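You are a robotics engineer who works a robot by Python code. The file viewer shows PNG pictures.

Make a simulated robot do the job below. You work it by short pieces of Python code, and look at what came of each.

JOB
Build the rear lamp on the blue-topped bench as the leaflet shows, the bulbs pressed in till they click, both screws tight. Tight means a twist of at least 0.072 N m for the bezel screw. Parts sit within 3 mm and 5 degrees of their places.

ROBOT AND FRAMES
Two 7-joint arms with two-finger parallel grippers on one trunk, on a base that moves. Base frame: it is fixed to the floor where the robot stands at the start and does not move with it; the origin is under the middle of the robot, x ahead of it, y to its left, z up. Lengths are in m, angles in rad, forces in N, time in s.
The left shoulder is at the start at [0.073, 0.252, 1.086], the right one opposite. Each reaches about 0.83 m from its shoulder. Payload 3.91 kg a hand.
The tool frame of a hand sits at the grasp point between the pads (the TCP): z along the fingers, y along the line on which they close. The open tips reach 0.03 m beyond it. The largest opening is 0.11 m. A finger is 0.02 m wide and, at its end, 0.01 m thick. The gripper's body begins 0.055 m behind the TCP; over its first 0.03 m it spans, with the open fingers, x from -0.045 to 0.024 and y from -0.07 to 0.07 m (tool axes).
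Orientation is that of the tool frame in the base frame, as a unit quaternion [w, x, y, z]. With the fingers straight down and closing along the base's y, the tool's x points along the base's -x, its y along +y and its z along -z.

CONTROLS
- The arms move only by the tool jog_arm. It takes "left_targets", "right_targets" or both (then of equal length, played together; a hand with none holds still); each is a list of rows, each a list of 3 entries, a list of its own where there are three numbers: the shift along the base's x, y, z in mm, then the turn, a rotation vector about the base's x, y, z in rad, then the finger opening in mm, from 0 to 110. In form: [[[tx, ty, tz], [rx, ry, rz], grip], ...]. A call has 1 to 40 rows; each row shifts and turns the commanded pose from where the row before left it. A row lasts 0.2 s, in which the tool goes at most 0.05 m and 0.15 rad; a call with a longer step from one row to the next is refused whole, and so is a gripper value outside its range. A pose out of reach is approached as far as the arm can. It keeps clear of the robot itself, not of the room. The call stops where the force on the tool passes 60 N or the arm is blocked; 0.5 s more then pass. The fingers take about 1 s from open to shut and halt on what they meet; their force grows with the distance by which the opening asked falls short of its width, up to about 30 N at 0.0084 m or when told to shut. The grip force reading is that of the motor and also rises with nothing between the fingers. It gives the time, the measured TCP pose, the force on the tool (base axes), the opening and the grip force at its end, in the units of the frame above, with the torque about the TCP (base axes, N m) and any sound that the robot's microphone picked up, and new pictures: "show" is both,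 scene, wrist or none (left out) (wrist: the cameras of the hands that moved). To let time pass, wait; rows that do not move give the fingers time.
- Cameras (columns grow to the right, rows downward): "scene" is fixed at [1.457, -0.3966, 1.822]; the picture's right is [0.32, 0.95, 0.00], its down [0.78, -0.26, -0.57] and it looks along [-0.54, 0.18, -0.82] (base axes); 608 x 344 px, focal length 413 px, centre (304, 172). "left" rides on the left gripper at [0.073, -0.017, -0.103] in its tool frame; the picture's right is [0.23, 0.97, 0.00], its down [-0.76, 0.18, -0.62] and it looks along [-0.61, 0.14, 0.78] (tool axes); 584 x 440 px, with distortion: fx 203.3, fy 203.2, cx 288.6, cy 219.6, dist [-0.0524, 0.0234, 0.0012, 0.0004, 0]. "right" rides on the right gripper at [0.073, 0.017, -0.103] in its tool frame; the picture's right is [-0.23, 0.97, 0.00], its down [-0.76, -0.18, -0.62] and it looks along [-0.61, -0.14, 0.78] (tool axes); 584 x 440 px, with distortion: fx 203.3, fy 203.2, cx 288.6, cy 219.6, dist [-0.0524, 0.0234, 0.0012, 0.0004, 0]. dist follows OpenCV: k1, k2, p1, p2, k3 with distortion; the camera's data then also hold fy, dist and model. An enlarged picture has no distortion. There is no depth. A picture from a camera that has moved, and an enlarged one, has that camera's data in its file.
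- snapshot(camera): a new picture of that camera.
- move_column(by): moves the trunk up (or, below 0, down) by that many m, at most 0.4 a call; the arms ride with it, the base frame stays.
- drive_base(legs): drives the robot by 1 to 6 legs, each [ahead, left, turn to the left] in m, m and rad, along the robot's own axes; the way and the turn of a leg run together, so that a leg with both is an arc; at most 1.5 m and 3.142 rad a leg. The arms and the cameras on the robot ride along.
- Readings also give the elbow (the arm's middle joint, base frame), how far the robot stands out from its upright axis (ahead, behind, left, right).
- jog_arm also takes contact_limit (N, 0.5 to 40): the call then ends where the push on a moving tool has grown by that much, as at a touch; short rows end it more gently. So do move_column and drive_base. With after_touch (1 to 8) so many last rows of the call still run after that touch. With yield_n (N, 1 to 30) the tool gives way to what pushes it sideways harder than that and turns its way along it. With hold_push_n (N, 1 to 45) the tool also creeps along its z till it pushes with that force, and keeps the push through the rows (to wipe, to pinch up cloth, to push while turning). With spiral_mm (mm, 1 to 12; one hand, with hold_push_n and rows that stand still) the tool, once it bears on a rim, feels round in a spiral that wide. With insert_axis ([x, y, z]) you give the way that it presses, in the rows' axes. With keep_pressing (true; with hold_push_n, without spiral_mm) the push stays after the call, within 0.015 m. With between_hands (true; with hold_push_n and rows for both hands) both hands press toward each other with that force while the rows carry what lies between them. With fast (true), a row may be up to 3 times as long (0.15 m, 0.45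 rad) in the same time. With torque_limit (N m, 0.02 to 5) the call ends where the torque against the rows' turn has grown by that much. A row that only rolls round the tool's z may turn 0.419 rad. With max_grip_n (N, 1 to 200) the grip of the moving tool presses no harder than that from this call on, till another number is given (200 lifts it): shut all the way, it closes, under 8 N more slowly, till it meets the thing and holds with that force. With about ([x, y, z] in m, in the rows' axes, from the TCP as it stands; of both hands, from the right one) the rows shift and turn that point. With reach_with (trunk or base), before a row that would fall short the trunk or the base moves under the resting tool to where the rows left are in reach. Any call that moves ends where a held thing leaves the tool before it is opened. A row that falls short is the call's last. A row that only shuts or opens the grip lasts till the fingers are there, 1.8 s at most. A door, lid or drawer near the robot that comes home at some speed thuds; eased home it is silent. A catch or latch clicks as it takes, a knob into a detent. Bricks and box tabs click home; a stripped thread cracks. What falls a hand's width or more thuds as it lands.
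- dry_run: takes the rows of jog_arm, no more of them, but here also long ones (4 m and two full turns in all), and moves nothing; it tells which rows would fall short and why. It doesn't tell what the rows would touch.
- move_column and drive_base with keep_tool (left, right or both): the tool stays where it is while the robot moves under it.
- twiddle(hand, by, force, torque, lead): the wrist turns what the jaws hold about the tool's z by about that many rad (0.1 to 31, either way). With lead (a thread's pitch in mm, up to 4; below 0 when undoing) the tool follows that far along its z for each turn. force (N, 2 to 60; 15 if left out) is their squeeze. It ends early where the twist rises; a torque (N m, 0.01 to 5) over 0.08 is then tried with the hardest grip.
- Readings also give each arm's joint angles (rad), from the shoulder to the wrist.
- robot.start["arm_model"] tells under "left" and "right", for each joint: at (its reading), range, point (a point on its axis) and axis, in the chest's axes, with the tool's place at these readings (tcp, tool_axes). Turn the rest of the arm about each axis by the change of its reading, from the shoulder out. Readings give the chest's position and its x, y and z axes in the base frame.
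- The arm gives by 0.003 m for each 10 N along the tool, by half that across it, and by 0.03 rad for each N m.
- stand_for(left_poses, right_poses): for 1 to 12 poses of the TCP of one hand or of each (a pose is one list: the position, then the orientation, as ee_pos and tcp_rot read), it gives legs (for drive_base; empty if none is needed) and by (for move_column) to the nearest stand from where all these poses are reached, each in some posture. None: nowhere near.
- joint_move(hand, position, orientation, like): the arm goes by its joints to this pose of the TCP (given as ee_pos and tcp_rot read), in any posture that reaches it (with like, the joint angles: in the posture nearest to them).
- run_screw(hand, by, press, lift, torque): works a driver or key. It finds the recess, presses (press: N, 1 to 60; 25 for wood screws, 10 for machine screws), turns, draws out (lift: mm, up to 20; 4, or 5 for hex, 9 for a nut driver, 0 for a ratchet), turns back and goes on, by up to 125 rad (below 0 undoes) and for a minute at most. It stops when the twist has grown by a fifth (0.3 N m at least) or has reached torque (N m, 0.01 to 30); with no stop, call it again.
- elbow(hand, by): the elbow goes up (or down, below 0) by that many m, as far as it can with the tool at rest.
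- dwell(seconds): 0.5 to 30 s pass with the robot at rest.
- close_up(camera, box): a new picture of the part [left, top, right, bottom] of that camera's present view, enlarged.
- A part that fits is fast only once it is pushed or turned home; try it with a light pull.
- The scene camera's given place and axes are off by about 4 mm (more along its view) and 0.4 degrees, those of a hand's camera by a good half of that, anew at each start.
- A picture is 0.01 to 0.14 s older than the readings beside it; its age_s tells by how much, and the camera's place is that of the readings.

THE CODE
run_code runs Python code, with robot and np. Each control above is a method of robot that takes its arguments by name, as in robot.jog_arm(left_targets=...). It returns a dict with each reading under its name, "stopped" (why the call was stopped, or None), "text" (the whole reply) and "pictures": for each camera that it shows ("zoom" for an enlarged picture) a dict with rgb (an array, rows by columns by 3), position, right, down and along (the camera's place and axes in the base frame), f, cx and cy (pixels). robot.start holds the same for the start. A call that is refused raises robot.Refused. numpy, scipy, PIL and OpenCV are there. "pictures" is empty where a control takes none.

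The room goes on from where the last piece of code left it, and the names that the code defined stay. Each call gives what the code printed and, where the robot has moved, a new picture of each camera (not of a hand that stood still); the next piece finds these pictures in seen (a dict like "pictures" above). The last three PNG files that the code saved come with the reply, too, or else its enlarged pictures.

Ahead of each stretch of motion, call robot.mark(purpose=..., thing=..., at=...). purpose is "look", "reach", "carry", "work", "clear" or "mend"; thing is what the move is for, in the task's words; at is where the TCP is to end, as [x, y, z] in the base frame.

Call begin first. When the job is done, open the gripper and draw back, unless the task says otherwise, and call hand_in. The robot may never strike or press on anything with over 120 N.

Request:
begin()

```text
The code runs in /workdir/runs/start0.
time: 0.0
left_ee_pos: [0.4123, 0.1295, 1.1007]
left_tcp_rot: [-0.001, -0.001, 1.0, 0.0]
left_wrist_force: [-0.3, 0.5, 0.0]
left_torque: [-0.02, 0.01, 0.01]
left_gripper_width: 0.1099
left_grip_force: 0.1
left_joint angles: [2.489, 0.602, -1.377, 1.929, 2.023, -1.827, 1.419]
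left_elbow: [0.3426, 0.4159, 1.1988]
right_ee_pos: [0.3419, -0.1296, 1.1641]
right_tcp_rot: [0.0, 0.0, 1.0, 0.001]
right_wrist_force: [-0.5, -0.6, -0.6]
right_torque: [-0.02, -0.03, 0.01]
right_gripper_width: 0.1101
right_grip_force: 0.0
right_joint angles: [2.571, 0.579, -1.194, 1.995, -0.915, 1.932, -1.525]
right_elbow: [0.3325, -0.4104, 1.2288]
trunk travel left (down, up): [-0.35, 0.164]
robot x, y, heading: [-0.0027, -0.0012, -0.003]
stands out: [0.458, 0.306, 0.483, 0.483]
chest position: [0.0566, 0.0002, 1.0959]
chest axes: [[0.8595, 0.0, -0.5112], [0.0, 1.0, 0.0], [0.5112, 0.0, 0.8595]]
at 0 s; pictures: scene, right, left
```

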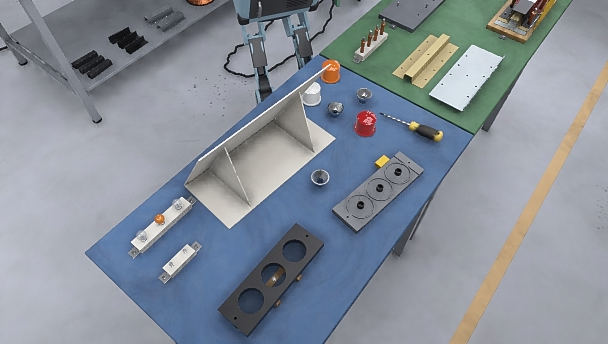

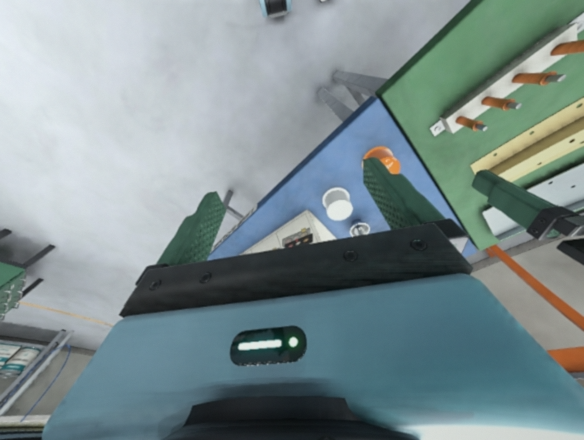

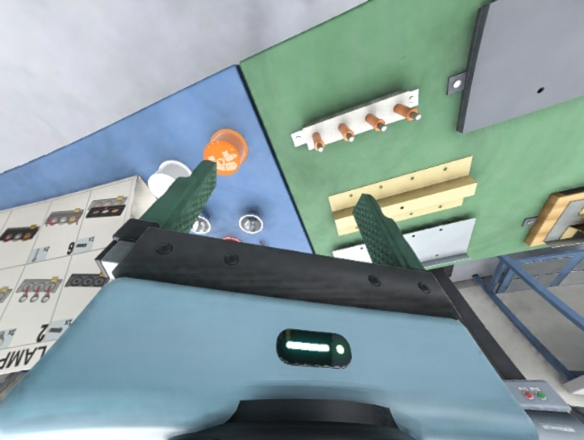

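```python
import numpy as np, cv2
from PIL import Image
print(robot.start.keys())
for k,v in robot.start['pictures'].items():
    print(k,{a:(b if a!='rgb' else b.shape) for a,b in v.items()})
print(robot.start['arm_model'])
r=robot.close_up(camera='scene',box=[280,40,460,160])
r=robot.close_up(camera='scene',box=[290,130,450,250])
r=robot.close_up(camera='left',box=[0,160,170,390])
```

```text
dict_keys(['stopped', 'text', 'time', 'left_ee_pos', 'left_tcp_rot', 'left_wrist_force', 'left_torque', 'left_gripper_width', 'left_grip_force', 'left_joint angles', 'left_elbow', 'right_ee_pos', 'right_tcp_rot', 'right_wrist_force', 'right_torque', 'right_gripper_width', 'right_grip_force', 'right_joint angles', 'right_elbow', 'trunk travel left (down, up)', 'robot x, y, heading', 'stands out', 'chest position', 'chest axes', 'pictures', 'arm_model'])
scene {'position': array([ 1.457 , -0.3966,  1.822 ]), 'right': array([0.3184, 0.948 , 0.    ]), 'down': array([ 0.7809, -0.2623, -0.5668]), 'along': array([-0.5373,  0.1805, -0.8238]), 'f': 413.4, 'cx': 304.0, 'cy': 172.0, 'age_s': 0.048, 'rgb': (344, 608, 3)}
right {'position': array([ 0.2683, -0.112 ,  1.2664]), 'right': array([ 0.2268,  0.9739, -0.0015]), 'down': array([ 0.7613, -0.1763,  0.6241]), 'along': array([ 0.6075, -0.1427, -0.7814]), 'f': 203.3, 'cx': 288.6, 'cy': 219.6, 'fy': 203.2, 'dist': array([-0.0524,  0.0234,  0.0012,  0.0004,  0.    ]), 'model': 'radial', 'age_s': 0.048, 'rgb': (440, 584, 3)}
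left {'position': array([0.3393, 0.112 , 1.2033]), 'right': array([-2.274e-01,  9.738e-01,  3.000e-04]), 'down': array([0.7619, 0.1777, 0.6229]), 'along': array([ 0.6065,  0.1418, -0.7823]), 'f': 203.3, 'cx': 288.6, 'cy': 219.6, 'fy': 203.2, 'dist': array([-0.0524,  0.0234,  0.0012,  0.0004,  0.    ]), 'model': 'radial', 'age_s': 0.027, 'rgb': (440, 584, 3)}
{'left': {'at': [2.48971, 0.60196, -1.37619, 1.92876, 2.02371, -1.82736, 1.41948], 'range': [[-1.15192, 2.96706], [-0.40143, 2.56563], [-2.56563, 2.56563], [0.03491, 2.51327], [-2.86234, 2.86234], [-2.00713, 2.00713], [-3.00197, 3.00197]], 'point': [[0.02, 0.182, 0.0], [0.02, 0.252, 0.0], [0.0699, 0.3085, 0.0654], [0.1919, 0.4162, 0.2348], [0.2076, 0.3297, 0.288], [0.2069, 0.13, 0.3494], [0.235, 0.13, 0.3021]], 'axis': [[0.0, -1.0, 0.0], [-0.7949, 0.0, 0.6067], [-0.5001, -0.5663, -0.6552], [0.8463, -0.1593, -0.5083], [0.0034, 0.9558, -0.2939], [-0.8493, -0.1524, -0.5055], [-0.5115, 0.0005, 0.8593]], 'slides': [False, False, False, False, False, False, False], 'tcp': [0.304, 0.1299, 0.1861], 'tool_axes': [[-0.8593, -0.0016, -0.5115], [-0.0011, 1.0, -0.0013], [0.5115, -0.0005, -0.8593]]}, 'right': {'at': [2.57139, 0.58032, -1.1945, 1.99474, -0.91525, 1.93208, -1.52594], 'range': [[-1.15192, 2.96706], [-0.40143, 2.56563], [-2.56563, 2.56563], [0.03491, 2.51327], [-2.86234, 2.86234], [-2.00713, 2.00713], [-3.00197, 3.00197]], 'point': [[0.02, -0.182, 0.0], [0.02, -0.252, 0.0], [0.0651, -0.3067, 0.0703], [0.1692, -0.4111, 0.2531], [0.1598, -0.3247, 0.3079], [0.1145, -0.1294, 0.3669], [0.1427, -0.1294, 0.3196]], 'axis': [[0.0, -1.0, 0.0], [0.8418, 0.0, -0.5398], [0.4514, -0.5482, 0.704], [-0.8916, -0.3073, 0.3324], [-0.2168, 0.9345, 0.2825], [-0.8586, -0.0448, -0.5107], [0.5112, 0.0001, -0.8595]], 'slides': [False, False,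 False, False, False, False, False], 'tcp': [0.2117, -0.1294, 0.2036], 'tool_axes': [[-0.8595, 0.0001, -0.5112], [0.0, 1.0, 0.0002], [0.5112, 0.0001, -0.8595]]}}
at 0 s; pictures: 002_zoom.png, 003_zoom.png, 004_zoom.png
```

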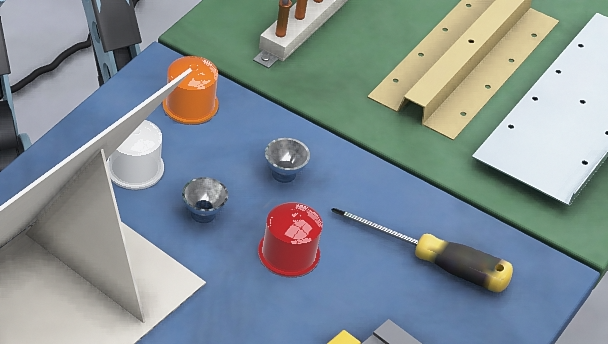

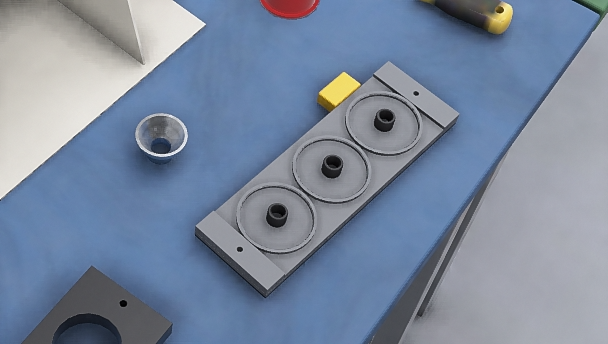

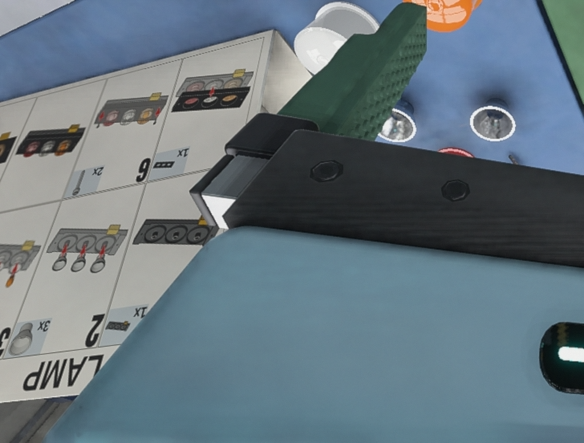

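```python
r=robot.close_up(camera='scene',box=[110,180,230,290])
r=robot.close_up(camera='scene',box=[200,210,350,344])
r=robot.close_up(camera='left',box=[0,170,140,380])
print({a:(b if a!='rgb' else b.shape) for a,b in r['pictures']['zoom'].items()})
```

```text
{'position': array([0.3393, 0.112 , 1.2033]), 'right': array([-2.274e-01,  9.738e-01,  3.000e-04]), 'down': array([0.7619, 0.1777, 0.6229]), 'along': array([ 0.6065,  0.1418, -0.7823]), 'f': 416.3, 'cx': 617.0, 'cy': 105.3, 'age_s': 0.027, 'rgb': (443, 584, 3)}
at 0 s; pictures: 005_zoom.png, 006_zoom.png, 007_zoom.png
```

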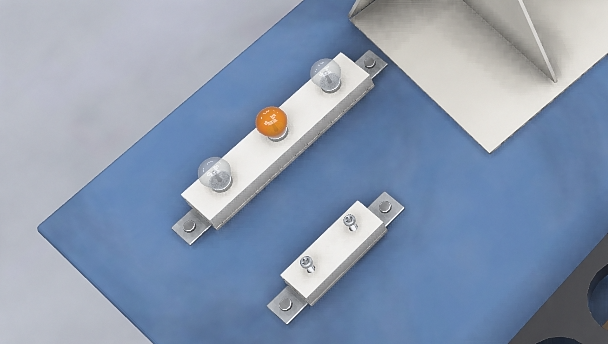

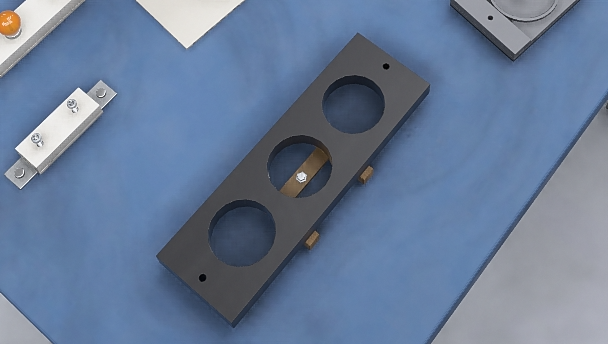

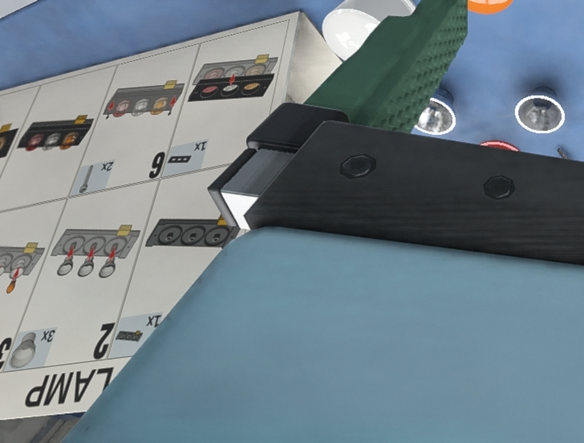

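```python
from scipy.spatial.transform import Rotation as Rot
def ray(p,u,v):
    if 'dist' in p and p.get('dist') is not None:
        K=np.array([[p['f'],0,p['cx']],[0,p.get('fy',p['f']),p['cy']],[0,0,1.]])
        x,y=cv2.undistortPointsIter(np.array([[[u,v]]],float),K,np.array(p['dist']),None,None,(3,100,1e-9))[0,0]
    else:
        x=(u-p['cx'])/p['f'];y=(v-p['cy'])/p['f']
    d=x*np.array(p['right'])+y*np.array(p['down'])+np.array(p['along'])
    return np.array(p['position']),d/np.linalg.norm(d)
def onz(p,u,v,z):
    o,d=ray(p,u,v); return o+d*(z-o[2])/d[2]
def tri(*obs):
    A=np.zeros((3,3));b=np.zeros(3);R=[]
    for p,u,v in obs:
        o,d=ray(p,u,v);M=np.eye(3)-np.outer(d,d);A+=M;b+=M@o;R.append((o,M))
    X=np.linalg.solve(A,b)
    return X,[round(float(np.linalg.norm(M@(X-o))),4) for o,M in R]
def proj(p,X):
    X=np.atleast_2d(X)-np.array(p['position'])
    c=np.stack([X@np.array(p['right']),X@np.array(p['down']),X@np.array(p['along'])],1)
    x=c[:,0]/c[:,2];y=c[:,1]/c[:,2]
    if p.get('dist') is not None:
        k1,k2,p1,p2,k3=p['dist'];r2=x*x+y*y;g=1+k1*r2+k2*r2*r2+k3*r2**3
        x,y=x*g+2*p1*x*y+p2*(r2+2*x*x),y*g+p1*(r2+2*y*y)+2*p2*x*y
    return np.stack([p['f']*x+p['cx'],p.get('fy',p['f'])*y+p['cy']],1)
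np.set_printoptions(precision=4,suppress=True,linewidth=160)
P0=robot.start['pictures']
def zoom(cam,box):
    return robot.close_up(camera=cam,box=[int(b) for b in box])['pictures']['zoom']
print(tri((P0['scene'],320.5,54.5),(P0['left'],238,64),(P0['right'],378,95)))
print(tri((P0['scene'],365,94),(P0['left'],251,223)))
print(tri((P0['scene'],341,106),(P0['left'],199,225),(P0['right'],359,230)))
zz=zoom('scene',[180,50,350,240])
zz=zoom('right',[230,170,400,260])
zz=zoom('left',[0,190,90,300])
```

```text
(array([0.3541, 0.038 , 0.8399]), [0.0026, 0.0049, 0.0029])
(array([0.6171, 0.0941, 0.8774]), [0.0031, 0.0031])
(array([ 0.645 , -0.0089,  0.8806]), [0.0062, 0.0007, 0.0066])
at 0 s; pictures: 008_zoom.png, 009_zoom.png, 010_zoom.png
```

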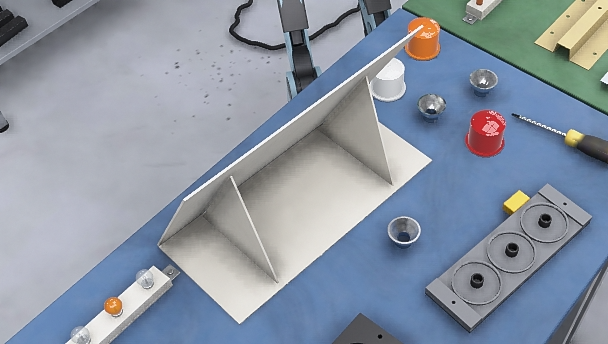

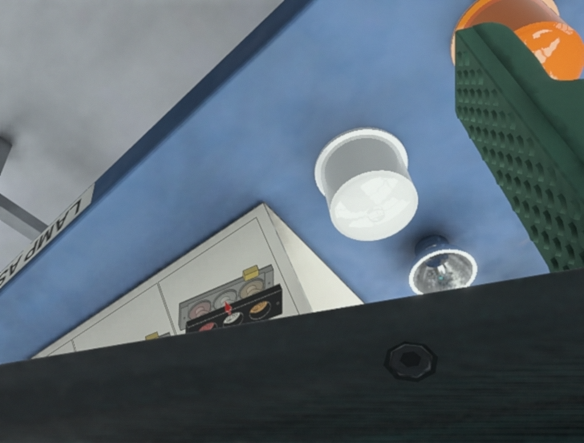

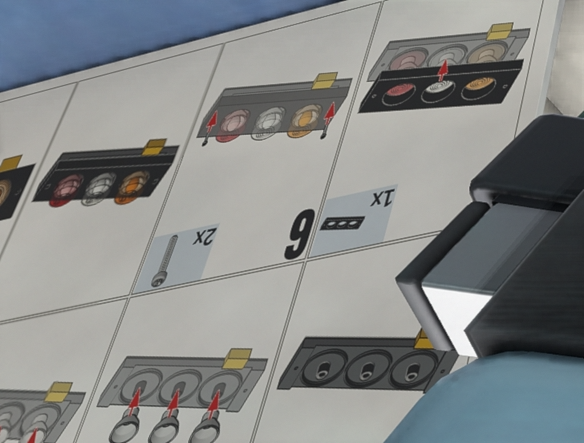

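```python
def ortho(pics,z,x0,x1,y0,y1,res=0.001,grid=0.05):
    xs=np.arange(x1,x0,-res);ys=np.arange(y1,y0,-res)
    X,Y=np.meshgrid(xs,ys,indexing='ij')
    Pt=np.stack([X.ravel(),Y.ravel(),np.full(X.size,z)],1)
    out=np.zeros(X.shape+(3,),np.uint8)
    for p in pics:
        uv=proj(p,Pt).astype(np.float32).reshape(X.shape+(2,))
        h,w=p['rgb'].shape[:2]
        m=(uv[...,0]>=0)&(uv[...,0]<w-1)&(uv[...,1]>=0)&(uv[...,1]<h-1)
        im=cv2.remap(np.ascontiguousarray(p['rgb']),uv[...,0],uv[...,1],cv2.INTER_CUBIC)
        out[m]=im[m]
    if grid:
        for x in np.arange(np.ceil(x0/grid)*grid,x1,grid):
            r=int(round((x1-x)/res));cv2.line(out,(0,r),(8,r),(255,255,0),1);cv2.putText(out,'%.2f'%x,(10,r+4),0,0.35,(255,255,0),1)
            for y in np.arange(np.ceil(y0/grid)*grid,y1,grid):
                c=int(round((y1-y)/res));cv2.circle(out,(c,r),1,(255,255,0),-1)
        for y in np.arange(np.ceil(y0/grid)*grid,y1,grid):
            c=int(round((y1-y)/res));cv2.putText(out,'%.2f'%y,(c-14,12),0,0.35,(255,255,0),1)
    return out
tiles=[P0['scene']]
for u in range(70,480,130):
    for v in range(30,344,76):
        tiles.append(zoom('scene',[u,min(v,344-86),u+152,min(v,344-86)+86]))
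o=ortho(tiles,0.848,0.25,1.35,-1.0,0.35,res=0.00125,grid=0.1)
Image.fromarray(o).save('map.png')
print(P0['scene'].keys(), tiles[1]['cx'],tiles[1]['cy'],tiles[1]['f'])
```

```text
Traceback (most recent call last):
  File "code4", line 24, in <module>
    tiles.append(zoom('scene',[u,min(v,344-86),u+152,min(v,344-86)+86]))
                 ~~~~^^^^^^^^^^^^^^^^^^^^^^^^^^^^^^^^^^^^^^^^^^^^^^^^^^
  File "code3", line 30, in zoom
    return robot.close_up(camera=cam,box=[int(b) for b in box])['pictures']['zoom']
           ~~~~~~~~~~~~~~^^^^^^^^^^^^^^^^^^^^^^^^^^^^^^^^^^^^^^
Refused: 612 is not a number from 0 to 608
at 0 s; pictures: 023_zoom.png, 024_zoom.png, 025_zoom.png
```

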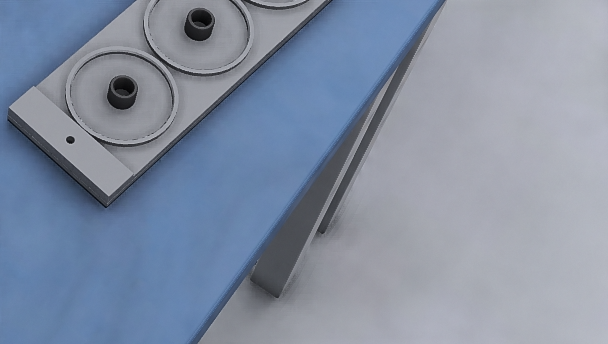

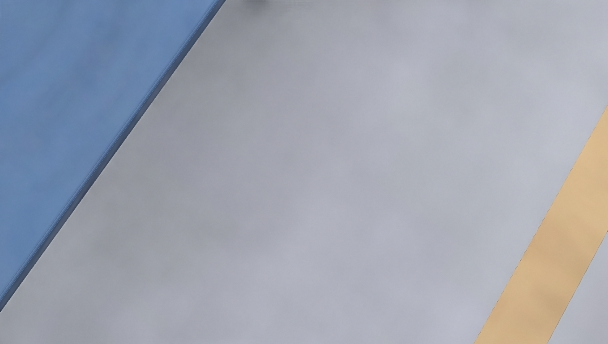

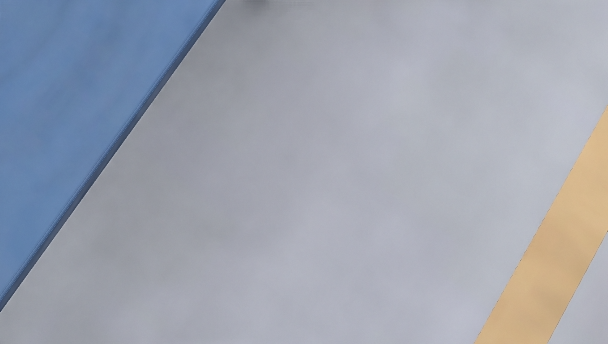

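```python
o=ortho(tiles,0.848,0.25,1.45,-1.1,0.35,res=0.00125,grid=0.1)
Image.fromarray(o).save('map.png')
print(len(tiles))
for n,(u,v) in dict(c1=(320.5,54.5),c2=(85,253),c3=(474,136),e1=(176,343),e2=(323,343)).items(): print(n,onz(P0['scene'],u,v,0.848))
```

```text
16
c1 [0.3598 0.0339 0.848 ]
c2 [ 0.8809 -0.7853  0.848 ]
c3 [0.8604 0.3494 0.848 ]
e1 [ 1.169  -0.6005  0.848 ]
e2 [ 1.2732 -0.2902  0.848 ]
at 0 s; pictures: map.png
```

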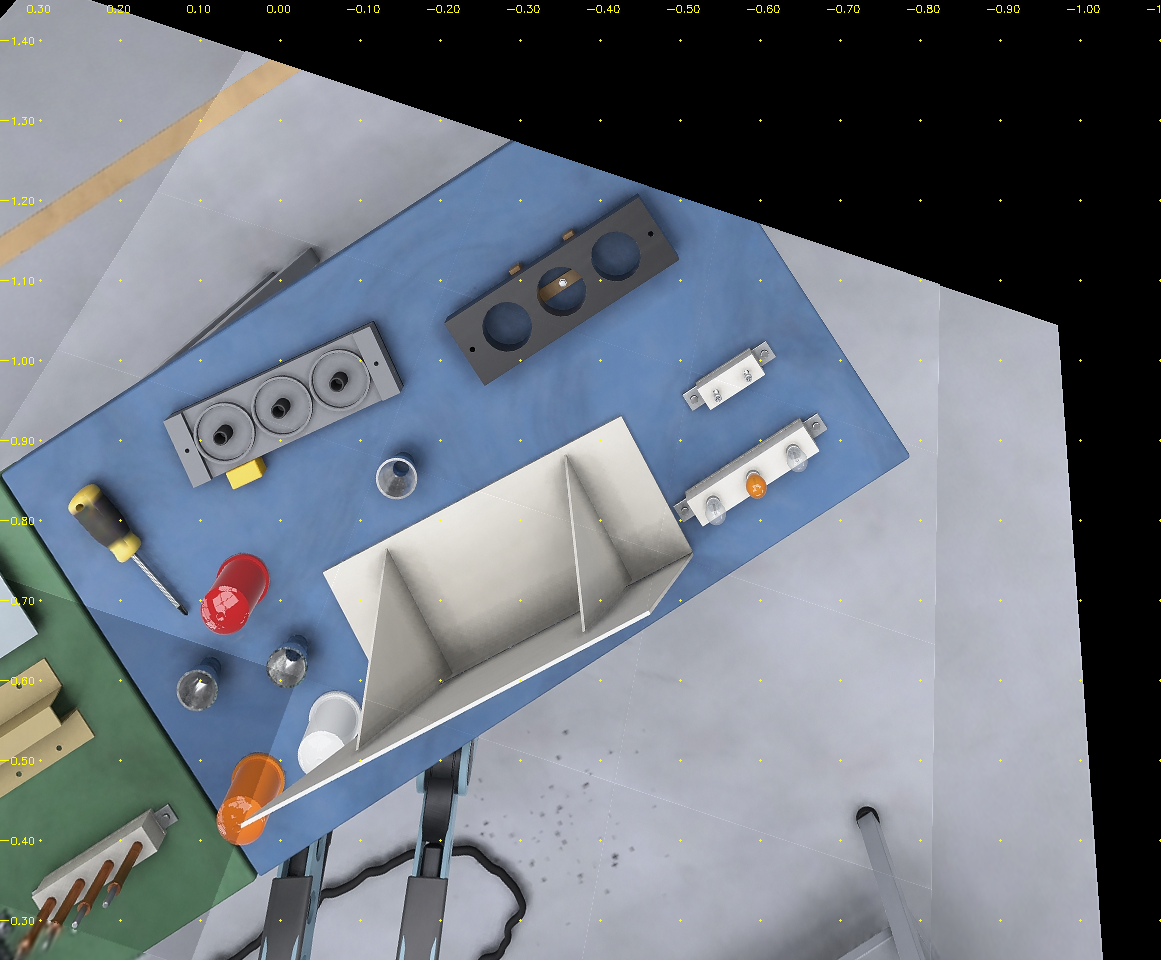

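```python
zz=zoom('scene',[170,0,390,125])
A=np.array([0.844,0.537,0]);A/=np.linalg.norm(A);B=np.array([-A[1],A[0],0]);C1=np.array([0.36,0.034,0])
TH=np.arctan2(A[1],A[0]);print(TH)
def ab(X): X=np.array(X,float);return np.array([(X-C1)@A,(X-C1)@B,X[2]])
def W(a,b,z): return C1+a*A+b*B+np.array([0,0,z])
def Rdown(yaw): return Rot.from_rotvec([0,0,yaw])*Rot.from_quat([0,1,0,0])
def q(R): x=R.as_quat();return [float(x[3]),float(x[0]),float(x[1]),float(x[2])]
def fromq(w): return Rot.from_quat([w[1],w[2],w[3],w[0]])
def pose(p,R): return [float(v) for v in p]+q(R)
for name,kw in dict(
  L=dict(left_poses=[pose([0.91,0.07,0.9],Rdown(TH)),pose([0.98,-0.075,0.9],Rdown(TH)),pose([0.61,0.095,0.88],Rdown(TH)),pose([0.475,0.03,0.88],Rdown(TH))]),
  R=dict(right_poses=[pose([0.91,0.07,0.9],Rdown(TH)),pose([0.98,-0.075,0.9],Rdown(TH)),pose([0.87,-0.59,0.9],Rdown(TH)),pose([1.1,-0.35,0.88],Rdown(TH))]),
  ).items():
    try:
        r=robot.stand_for(**kw);print(name,r['text'])
    except Exception as e: print(name,e)
# leaflet top corners
for z in [1.0,1.05,1.1,1.15]:
    print(z,ab(onz(P0['scene'],330,66,z)),ab(onz(P0['scene'],198,161,z)))
for u,v in [(184,185),(229,228),(336,139)]: print(ab(onz(P0['scene'],u,v,0.85)))
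```

```text
0.5666525480457758
L legs: [[0.45, -0.45, 0.0]]
by: 0.1
R legs: [[0.375, -0.3, 0.0], [0.0, 0.0, 1.047]]
by: 0.0
1.0 [ 0.1609 -0.1713  1.    ] [ 0.1155 -0.6508  1.    ]
1.05 [ 0.1933 -0.2188  1.05  ] [ 0.1507 -0.6691  1.05  ]
1.1 [ 0.2258 -0.2663  1.1   ] [ 0.1859 -0.6875  1.1   ]
1.15 [ 0.2582 -0.3138  1.15  ] [ 0.2211 -0.7058  1.15  ]
[ 0.0409 -0.6773  0.85  ]
[ 0.2332 -0.6933  0.85  ]
[ 0.2729 -0.2773  0.85  ]
at 0 s; pictures: scene, 026_zoom.png
```

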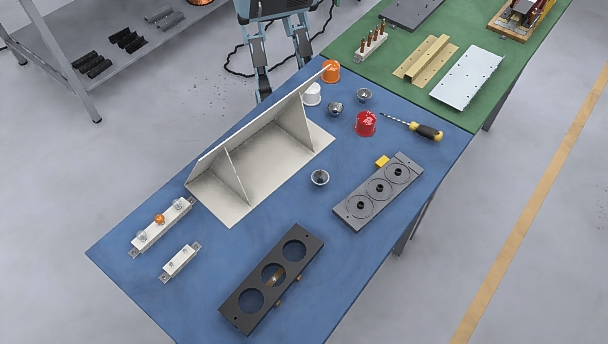

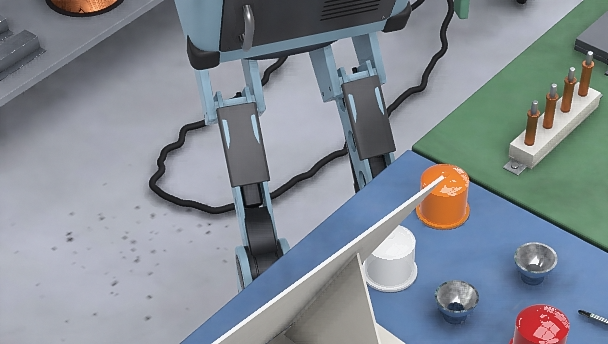

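```python
def ortho_ab(pics,z,a0,a1,b0,b1,res=0.001,grid=0.05):
    xs=np.arange(a1,a0,-res);ys=np.arange(b1,b0,-res)
    X,Y=np.meshgrid(xs,ys,indexing='ij')
    Pt=C1+X.ravel()[:,None]*A+Y.ravel()[:,None]*B+np.array([0,0,z])
    out=np.zeros(X.shape+(3,),np.uint8)
    for p in pics:
        uv=proj(p,Pt).astype(np.float32).reshape(X.shape+(2,))
        dd=(Pt-p['position']);dep=(dd@p['along']).reshape(X.shape);cosv=dep/np.linalg.norm(dd,axis=1).reshape(X.shape)
        h,w=p['rgb'].shape[:2]
        m=(uv[...,0]>=0)&(uv[...,0]<w-1)&(uv[...,1]>=0)&(uv[...,1]<h-1)&(cosv>0.4)
        im=cv2.remap(np.ascontiguousarray(p['rgb']),uv[...,0],uv[...,1],cv2.INTER_CUBIC)
        out[m]=im[m]
    if grid:
        for x in np.arange(np.ceil(a0/grid)*grid,a1,grid):
            r=int(round((a1-x)/res));cv2.putText(out,'%.2f'%x,(2,r+4),0,0.35,(255,255,0),1)
            for y in np.arange(np.ceil(b0/grid)*grid,b1,grid):
                c=int(round((b1-y)/res));cv2.circle(out,(c,r),1,(255,255,0),-1)
        for y in np.arange(np.ceil(b0/grid)*grid,b1,grid):
            c=int(round((b1-y)/res));cv2.putText(out,'%.2f'%y,(c-14,12),0,0.35,(255,255,0),1)
    return out
o1=ortho_ab([P0['scene']],0,-1.6,2.0,-2.8,1.4,res=0.005,grid=0.4)
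o2=ortho_ab([P0['right']],0,-1.6,2.0,-2.8,1.4,res=0.005,grid=0.4)
Image.fromarray(o1).save('f1.png');Image.fromarray(o2).save('f2.png')
zz=zoom('right',[0,200,170,440]);Image.fromarray(zz['rgb']).save('f3.png')
```

```text
at 0 s; pictures: f1.png, f2.png, f3.png
```

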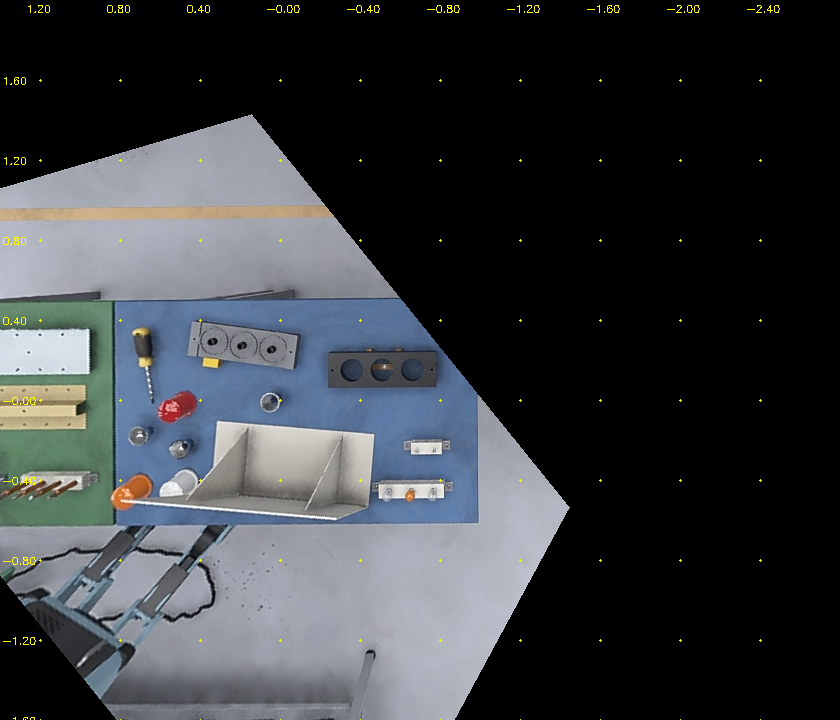

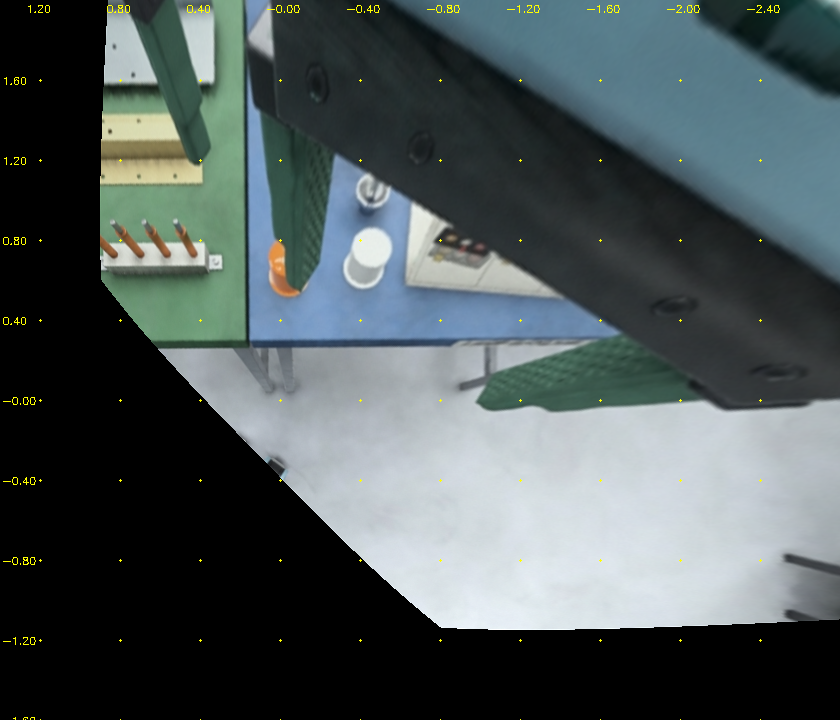

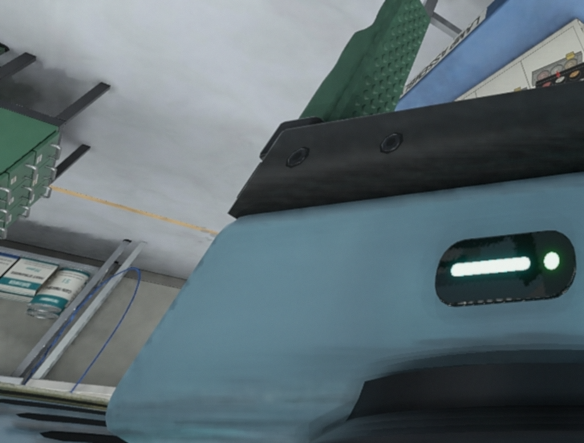

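```python
TB=TH+np.pi
def show_stand(**kw):
    r=robot.stand_for(**kw)
    x,y,h=cur['robot x, y, heading']
    legs=r.get('legs')
    if legs is not None:
        for l in legs:
            # straight legs or pure turns
            x+=np.cos(h)*l[0]-np.sin(h)*l[1];y+=np.sin(h)*l[0]+np.cos(h)*l[1];h+=l[2]
    print(r['text'].replace('\n',' '),'->',ab([x,y,0])[:2],'heading rel',h-TH)
cur=robot.start
Lp=[pose(W(0.095,-0.735,0.90),Rdown(TB)),pose(W(0.095,-0.865,0.90),Rdown(TB)),pose(W(0.484,-0.265,0.90),Rdown(TB)),pose(W(0.465,-0.425,0.9),Rdown(TB))]
Rp=[pose(W(0.095,-0.065,0.88),Rdown(TB)),pose(W(0.109,-0.19,0.88),Rdown(TB)),pose(W(0.484,-0.265,0.90),Rdown(TB)),pose(W(0.465,-0.425,0.9),Rdown(TB))]
show_stand(left_poses=Lp)
show_stand(right_poses=Rp)
show_stand(left_poses=Lp,right_poses=Rp)
show_stand(left_poses=[pose(W(0.42,-0.72,0.88),Rdown(TB)),pose(W(0.475,-0.345,0.9),Rdown(TB)),pose(W(0.2,-0.84,0.9),Rdown(TB))],right_poses=[pose(W(0.475,-0.21,1.08),Rdown(TB)),pose(W(0.475,-0.475,1.08),Rdown(TB))])
```

```text
legs: [[0.525, -0.525, 0.0]] by: 0.0 -> [-0.166  -0.5602] heading rel -0.5696525480457758
legs: [[0.375, -0.3, 0.0], [0.0, 0.0, 1.047]] by: 0.0 -> [-0.1709 -0.2899] heading rel 0.47734745195422423
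legs: None by: None -> [-0.3249  0.165 ] heading rel -0.5696525480457758
legs: None by: None -> [-0.3249  0.165 ] heading rel -0.5696525480457758
at 0 s; pictures: scene
```

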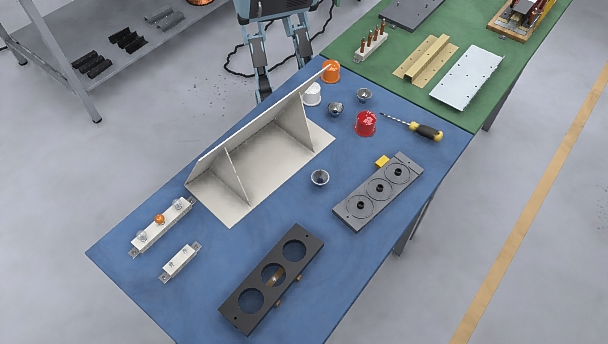

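```python
BL,BR,TL,TR=W(0.081,-0.26,0.85),W(0.041,-0.677,0.85),W(0.226,-0.275,1.1),W(0.186,-0.69,1.1)
def board(s,t): return (1-t)*((1-s)*BL+s*BR)+t*((1-s)*TL+s*TR)
def moved(p,da,db,dh):
    R=Rot.from_rotvec([0,0,dh]);o=np.array([-0.0027,-0.0012,0])
    n=dict(p);n['position']=R.apply(p['position']-o)+o+da*A+db*B
    for k in ['right','down','along']: n[k]=R.apply(p[k])
    return n
ims=[]
for (da,db,dh) in [(0,0,0),(0,-0.12,0),(0,-0.2,0.0),(0,-0.25,0.2),(0,-0.3,0.35),(-0.02,-0.4,0.57)]:
    im=np.array(P0['left']['rgb']).copy();p=moved(P0['left'],da,db,dh)
    for s in np.linspace(0,1,5):
        cv2.polylines(im,[proj(p,[board(s,t) for t in np.linspace(0,1,10)]).astype(np.int32)],False,(255,0,0),1)
    for t in [0,0.45,0.88,1]:
        cv2.polylines(im,[proj(p,[board(s,t) for s in np.linspace(0,1,10)]).astype(np.int32)],False,(255,0,0),1)
    ims.append(im)
Image.fromarray(np.vstack([np.hstack(ims[:3]),np.hstack(ims[3:])])).save('sim.png')
```

```text
at 0 s; pictures: sim.png
```

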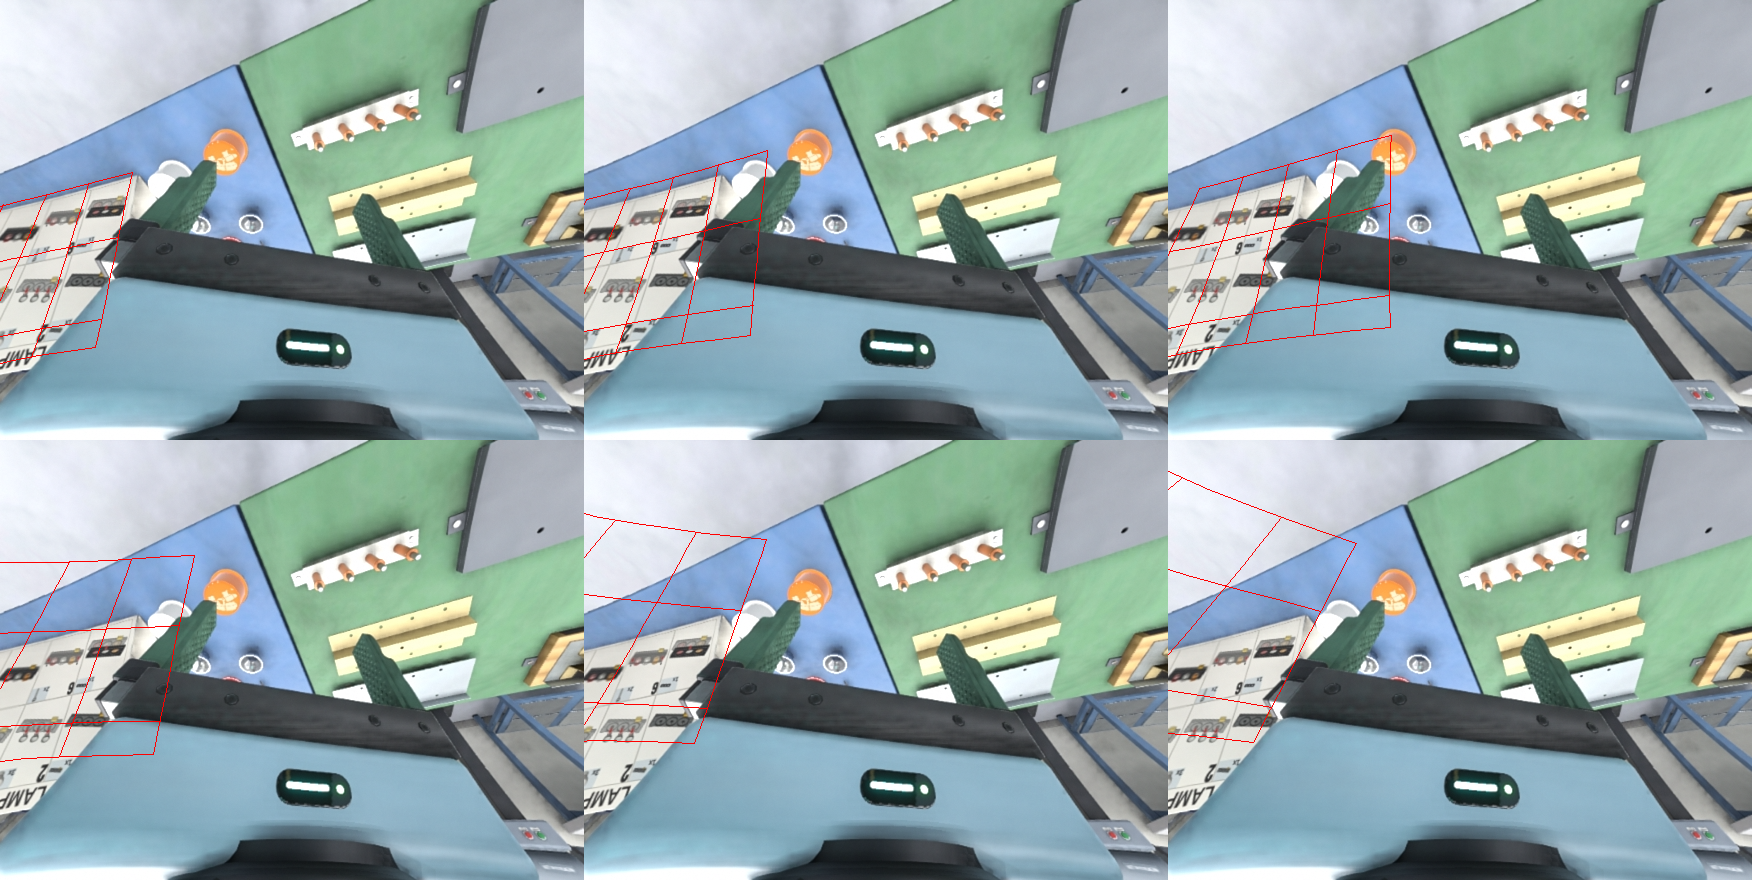

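```python
def upd(r):
    global cur
    cur=r
    return r
def brief(r):
    print('t',r['time'],'stopped',r['stopped'],'base',r['robot x, y, heading'],'ab',ab(list(r['robot x, y, heading'][:2])+[0])[:2],'chest',r['chest position'])
    for h in ['left','right']:
        print(h,'pos',np.array(r[h+'_ee_pos']),'ab',ab(r[h+'_ee_pos']),'rot',r[h+'_tcp_rot'],'F',r[h+'_wrist_force'],'w',r[h+'_gripper_width'],'gf',r[h+'_grip_force'])
def arc_leg(dxy_world,h0,dh):
    # constant body twist that gives this displacement
    d=Rot.from_rotvec([0,0,-h0]).apply([dxy_world[0],dxy_world[1],0])[:2]
    if abs(dh)<1e-6: return [float(d[0]),float(d[1]),0.0]
    V=np.array([[np.sin(dh),-(1-np.cos(dh))],[1-np.cos(dh),np.sin(dh)]])/dh
    v=np.linalg.solve(V,d);return [float(v[0]),float(v[1]),float(dh)]
d=-0.02*A-0.35*B
leg=arc_leg(d,-0.003,0.15);print(leg,d)
robot.mark(purpose='look',thing='leaflet',at=[0.56,-0.115,1.10])
r=upd(robot.drive_base(legs=[leg]));brief(r)
pl=robot.snapshot(camera='left')['pictures']['left'];pr=robot.snapshot(camera='right')['pictures']['right']
def rect_board(pics,n=1100):
    s,t=np.meshgrid(np.linspace(-0.05,1.05,n),np.linspace(1.05,-0.05,int(n*0.69)))
    Pt=board(s.ravel()[:,None],t.ravel()[:,None]);out=np.zeros(s.shape+(3,),np.uint8)
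    for p in pics:
        uv=proj(p,Pt).astype(np.float32).reshape(s.shape+(2,));h,w=p['rgb'].shape[:2]
        m=(uv[...,0]>=0)&(uv[...,0]<w-1)&(uv[...,1]>=0)&(uv[...,1]<h-1)
        out[m]=cv2.remap(np.ascontiguousarray(p['rgb']),uv[...,0],uv[...,1],cv2.INTER_CUBIC)[m]
    return out
ps=[pl]+[zoom('left',[u,v,u+133,v+100]) for u in (0,110) for v in (90,170,250)]
Image.fromarray(rect_board(ps)).save('leaf.png')
```

```text
[0.1486907407357467, -0.3178392055635853, 0.15] [ 0.171 -0.306 -0.   ]
t 3.5 stopped None base [0.1753, -0.3044, 0.148] ab [-0.3375 -0.1864] chest [0.2279, -0.2948, 1.0954]
left pos [ 0.561  -0.1154  1.1007] ab [ 0.0894 -0.2339  1.1007] rot [0.001, -0.074, 0.997, 0.0] F [-0.7, -0.7, 0.3] w 0.1099 gf 0.1
right pos [ 0.5304 -0.381   1.1628] ab [-0.079  -0.4416  1.1628] rot [-0.001, -0.073, 0.997, -0.001] F [0.3, 0.2, 0.1] w 0.1101 gf 0.0
at 3 s; pictures: scene, right, left, leaf.png
```

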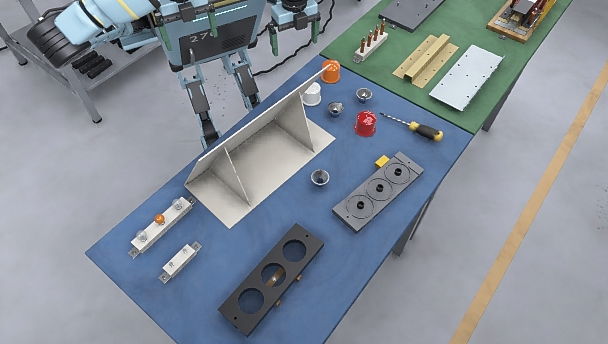

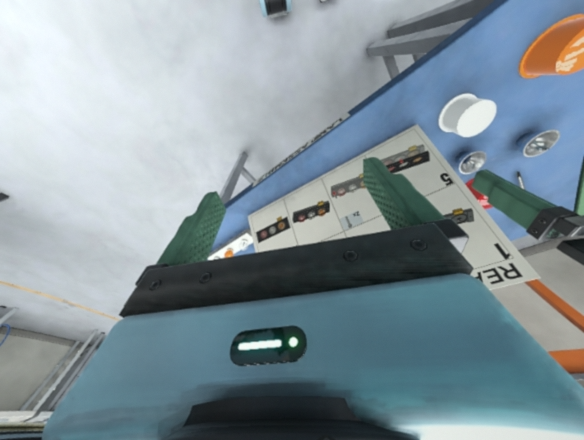

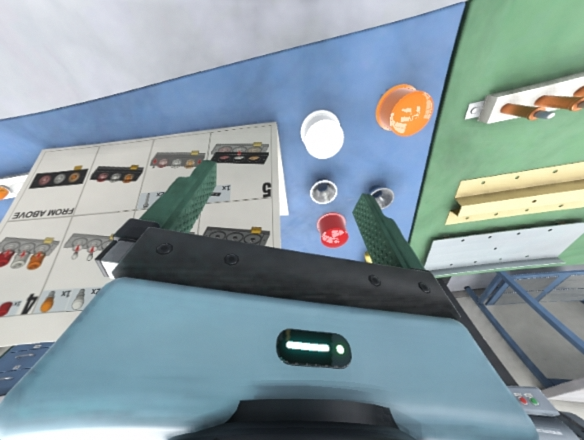

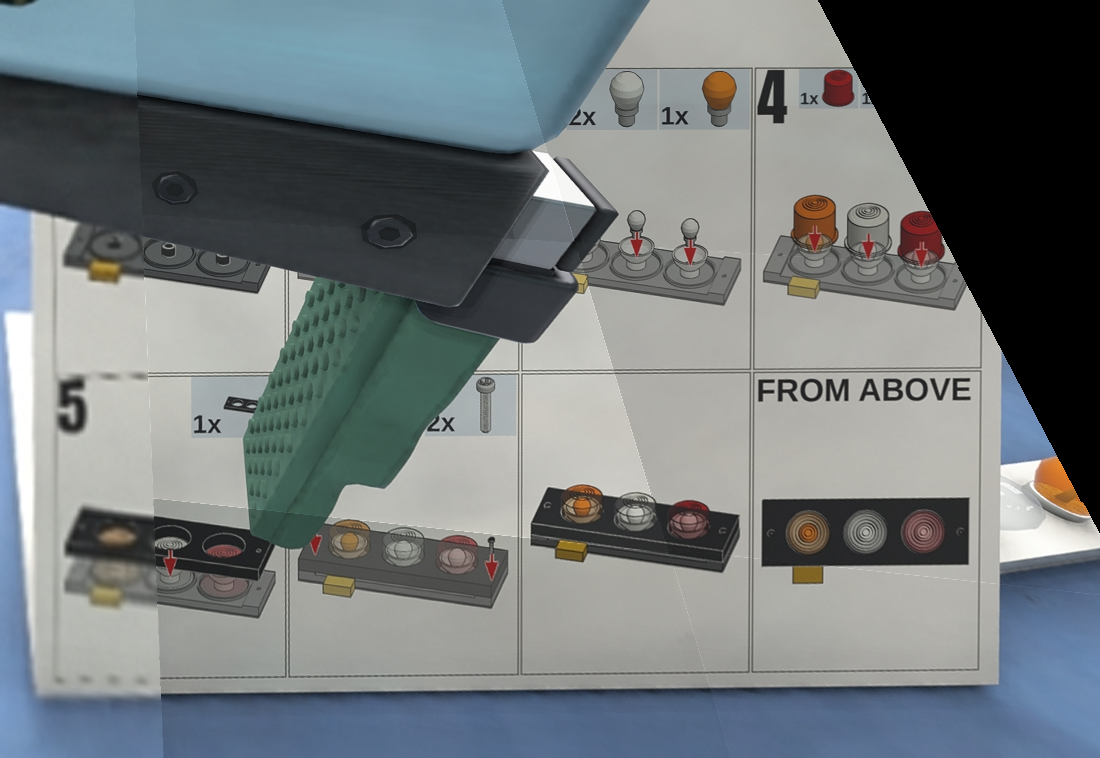

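```python
pl1,pr1=pl,pr
zl_a=zoom('left',[285,70,445,190]);zl_b=zoom('left',[295,170,415,260]);zr_a=zoom('right',[425,80,584,200])
```

```text
at 3 s; pictures: 046_zoom.png, 047_zoom.png, 048_zoom.png
```

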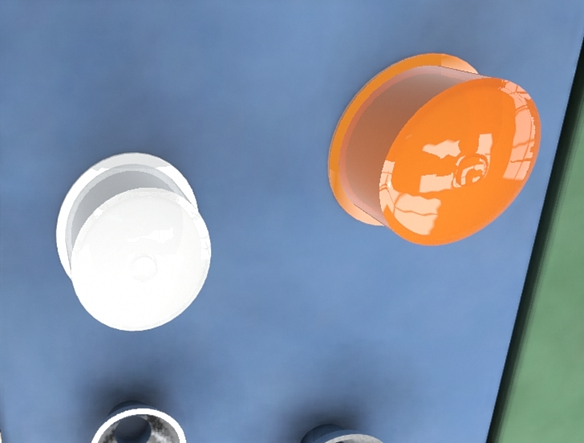

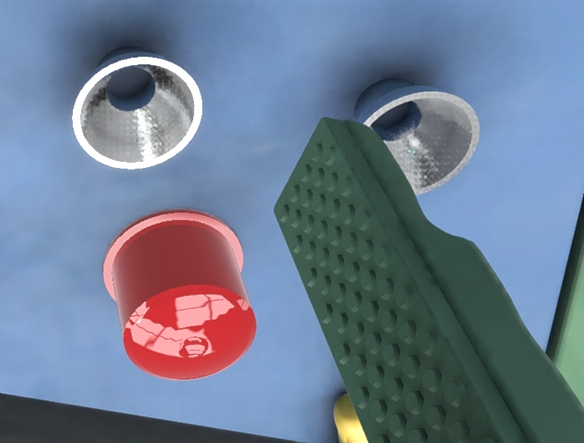

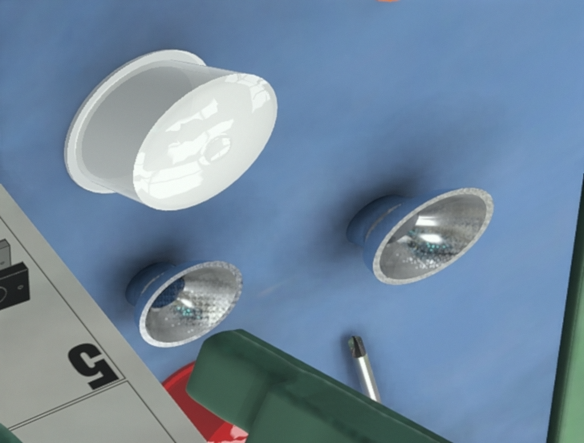

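```python
zs_a=zoom('scene',[295,78,397,136]);zs_b=zoom('scene',[355,145,457,203]);zs_c=zoom('scene',[300,165,424,235])
```

```text
at 3 s; pictures: 049_zoom.png, 050_zoom.png, 051_zoom.png
```

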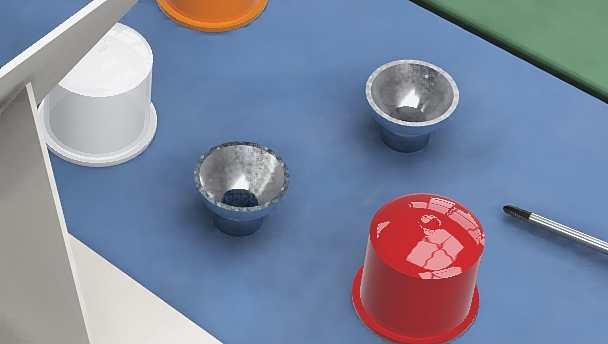

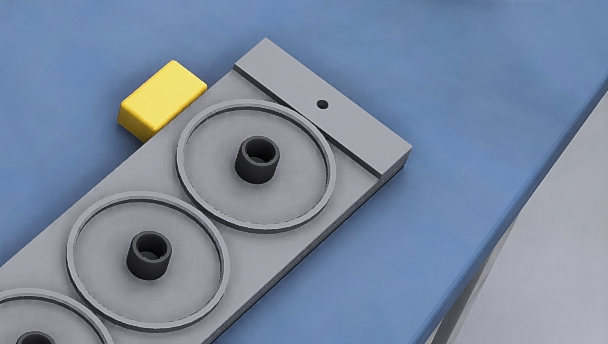

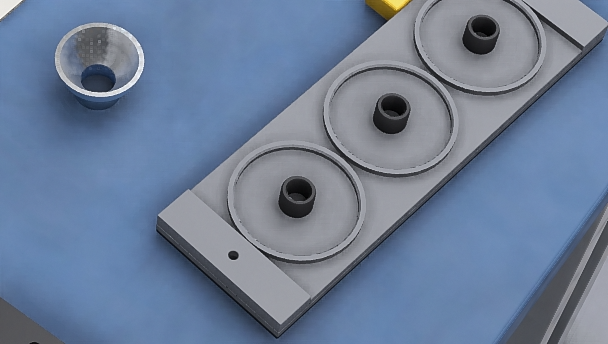

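```python
T6=[]
for u in range(110,440,85):
    for v in range(45,344,48):
        v=min(v,344-58)
        c=onz(P0['scene'],u+51,v+29,0.85);k=ab(c)
        if -0.08<k[0]<0.66 and -1.05<k[1]<0.08: T6.append(zoom('scene',[u,v,u+102,v+58]))
print(len(T6))
def plan_legs(wps):
    x,y,h=cur['robot x, y, heading'];p=np.array([x,y,0.]);legs=[];h=h
    for (a,b,hr) in wps:
        t=W(a,b,0);dh=(hr+TH-h+np.pi)%(2*np.pi)-np.pi
        legs.append(arc_leg(t-p,h,dh));p=t;h=h+dh
    return legs
def sim_legs(legs,pts):
    x,y,h=cur['robot x, y, heading'];out=[]
    for l in legs:
        for i in range(100):
            h+=l[2]/200;x+=(np.cos(h)*l[0]-np.sin(h)*l[1])/100;y+=(np.sin(h)*l[0]+np.cos(h)*l[1])/100;h+=l[2]/200
            if i%20==19: out.append(np.concatenate([ab([x+np.cos(h)*p[0]-np.sin(h)*p[1],y+np.sin(h)*p[0]+np.cos(h)*p[1],0])[:2] for p in pts]))
    return np.array(out)
legs=plan_legs([(-0.42,-0.97,0),(0.0,-1.39,np.pi/2),(0.3,-1.39,np.pi/2)])
print(legs);print(sim_legs(legs,[(0,0),(0.425,0.2),(0.425,0.06)]))
```

```text
21
[[0.08273377528919984, -0.7894324854565299, 0.4186525480457757], [1.4218287797546173e-16, -0.6597344572538565, 1.5707963267948966], [4.7195568863362336e-17, -0.3, 0.0]]
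[[-0.3802 -0.3392  0.0869 -0.29    0.0409 -0.4222]
 [-0.4099 -0.4951  0.0514 -0.407   0.0166 -0.5426]
 [-0.4266 -0.6529  0.0258 -0.5266  0.0025 -0.6646]
 [-0.4299 -0.8116  0.0103 -0.6479 -0.0014 -0.7874]
 [-0.42   -0.97    0.005  -0.77    0.005  -0.91  ]
 [-0.3994 -1.0998 -0.057  -0.7782 -0.0138 -0.9114]
 [-0.3398 -1.2169 -0.1135 -0.8053 -0.0312 -0.9185]
 [-0.2469 -1.3098 -0.1589 -0.8484 -0.0456 -0.9307]
 [-0.1298 -1.3694 -0.1887 -0.9034 -0.0555 -0.9467]
 [ 0.     -1.39   -0.2    -0.965  -0.06   -0.965 ]
 [ 0.06   -1.39   -0.14   -0.965   0.     -0.965 ]
 [ 0.12   -1.39   -0.08   -0.965   0.06   -0.965 ]
 [ 0.18   -1.39   -0.02   -0.965   0.12   -0.965 ]
 [ 0.24   -1.39    0.04   -0.965   0.18   -0.965 ]
 [ 0.3    -1.39    0.1    -0.965   0.24   -0.965 ]]
at 3 s; pictures: 070_zoom.png, 071_zoom.png, 072_zoom.png
```

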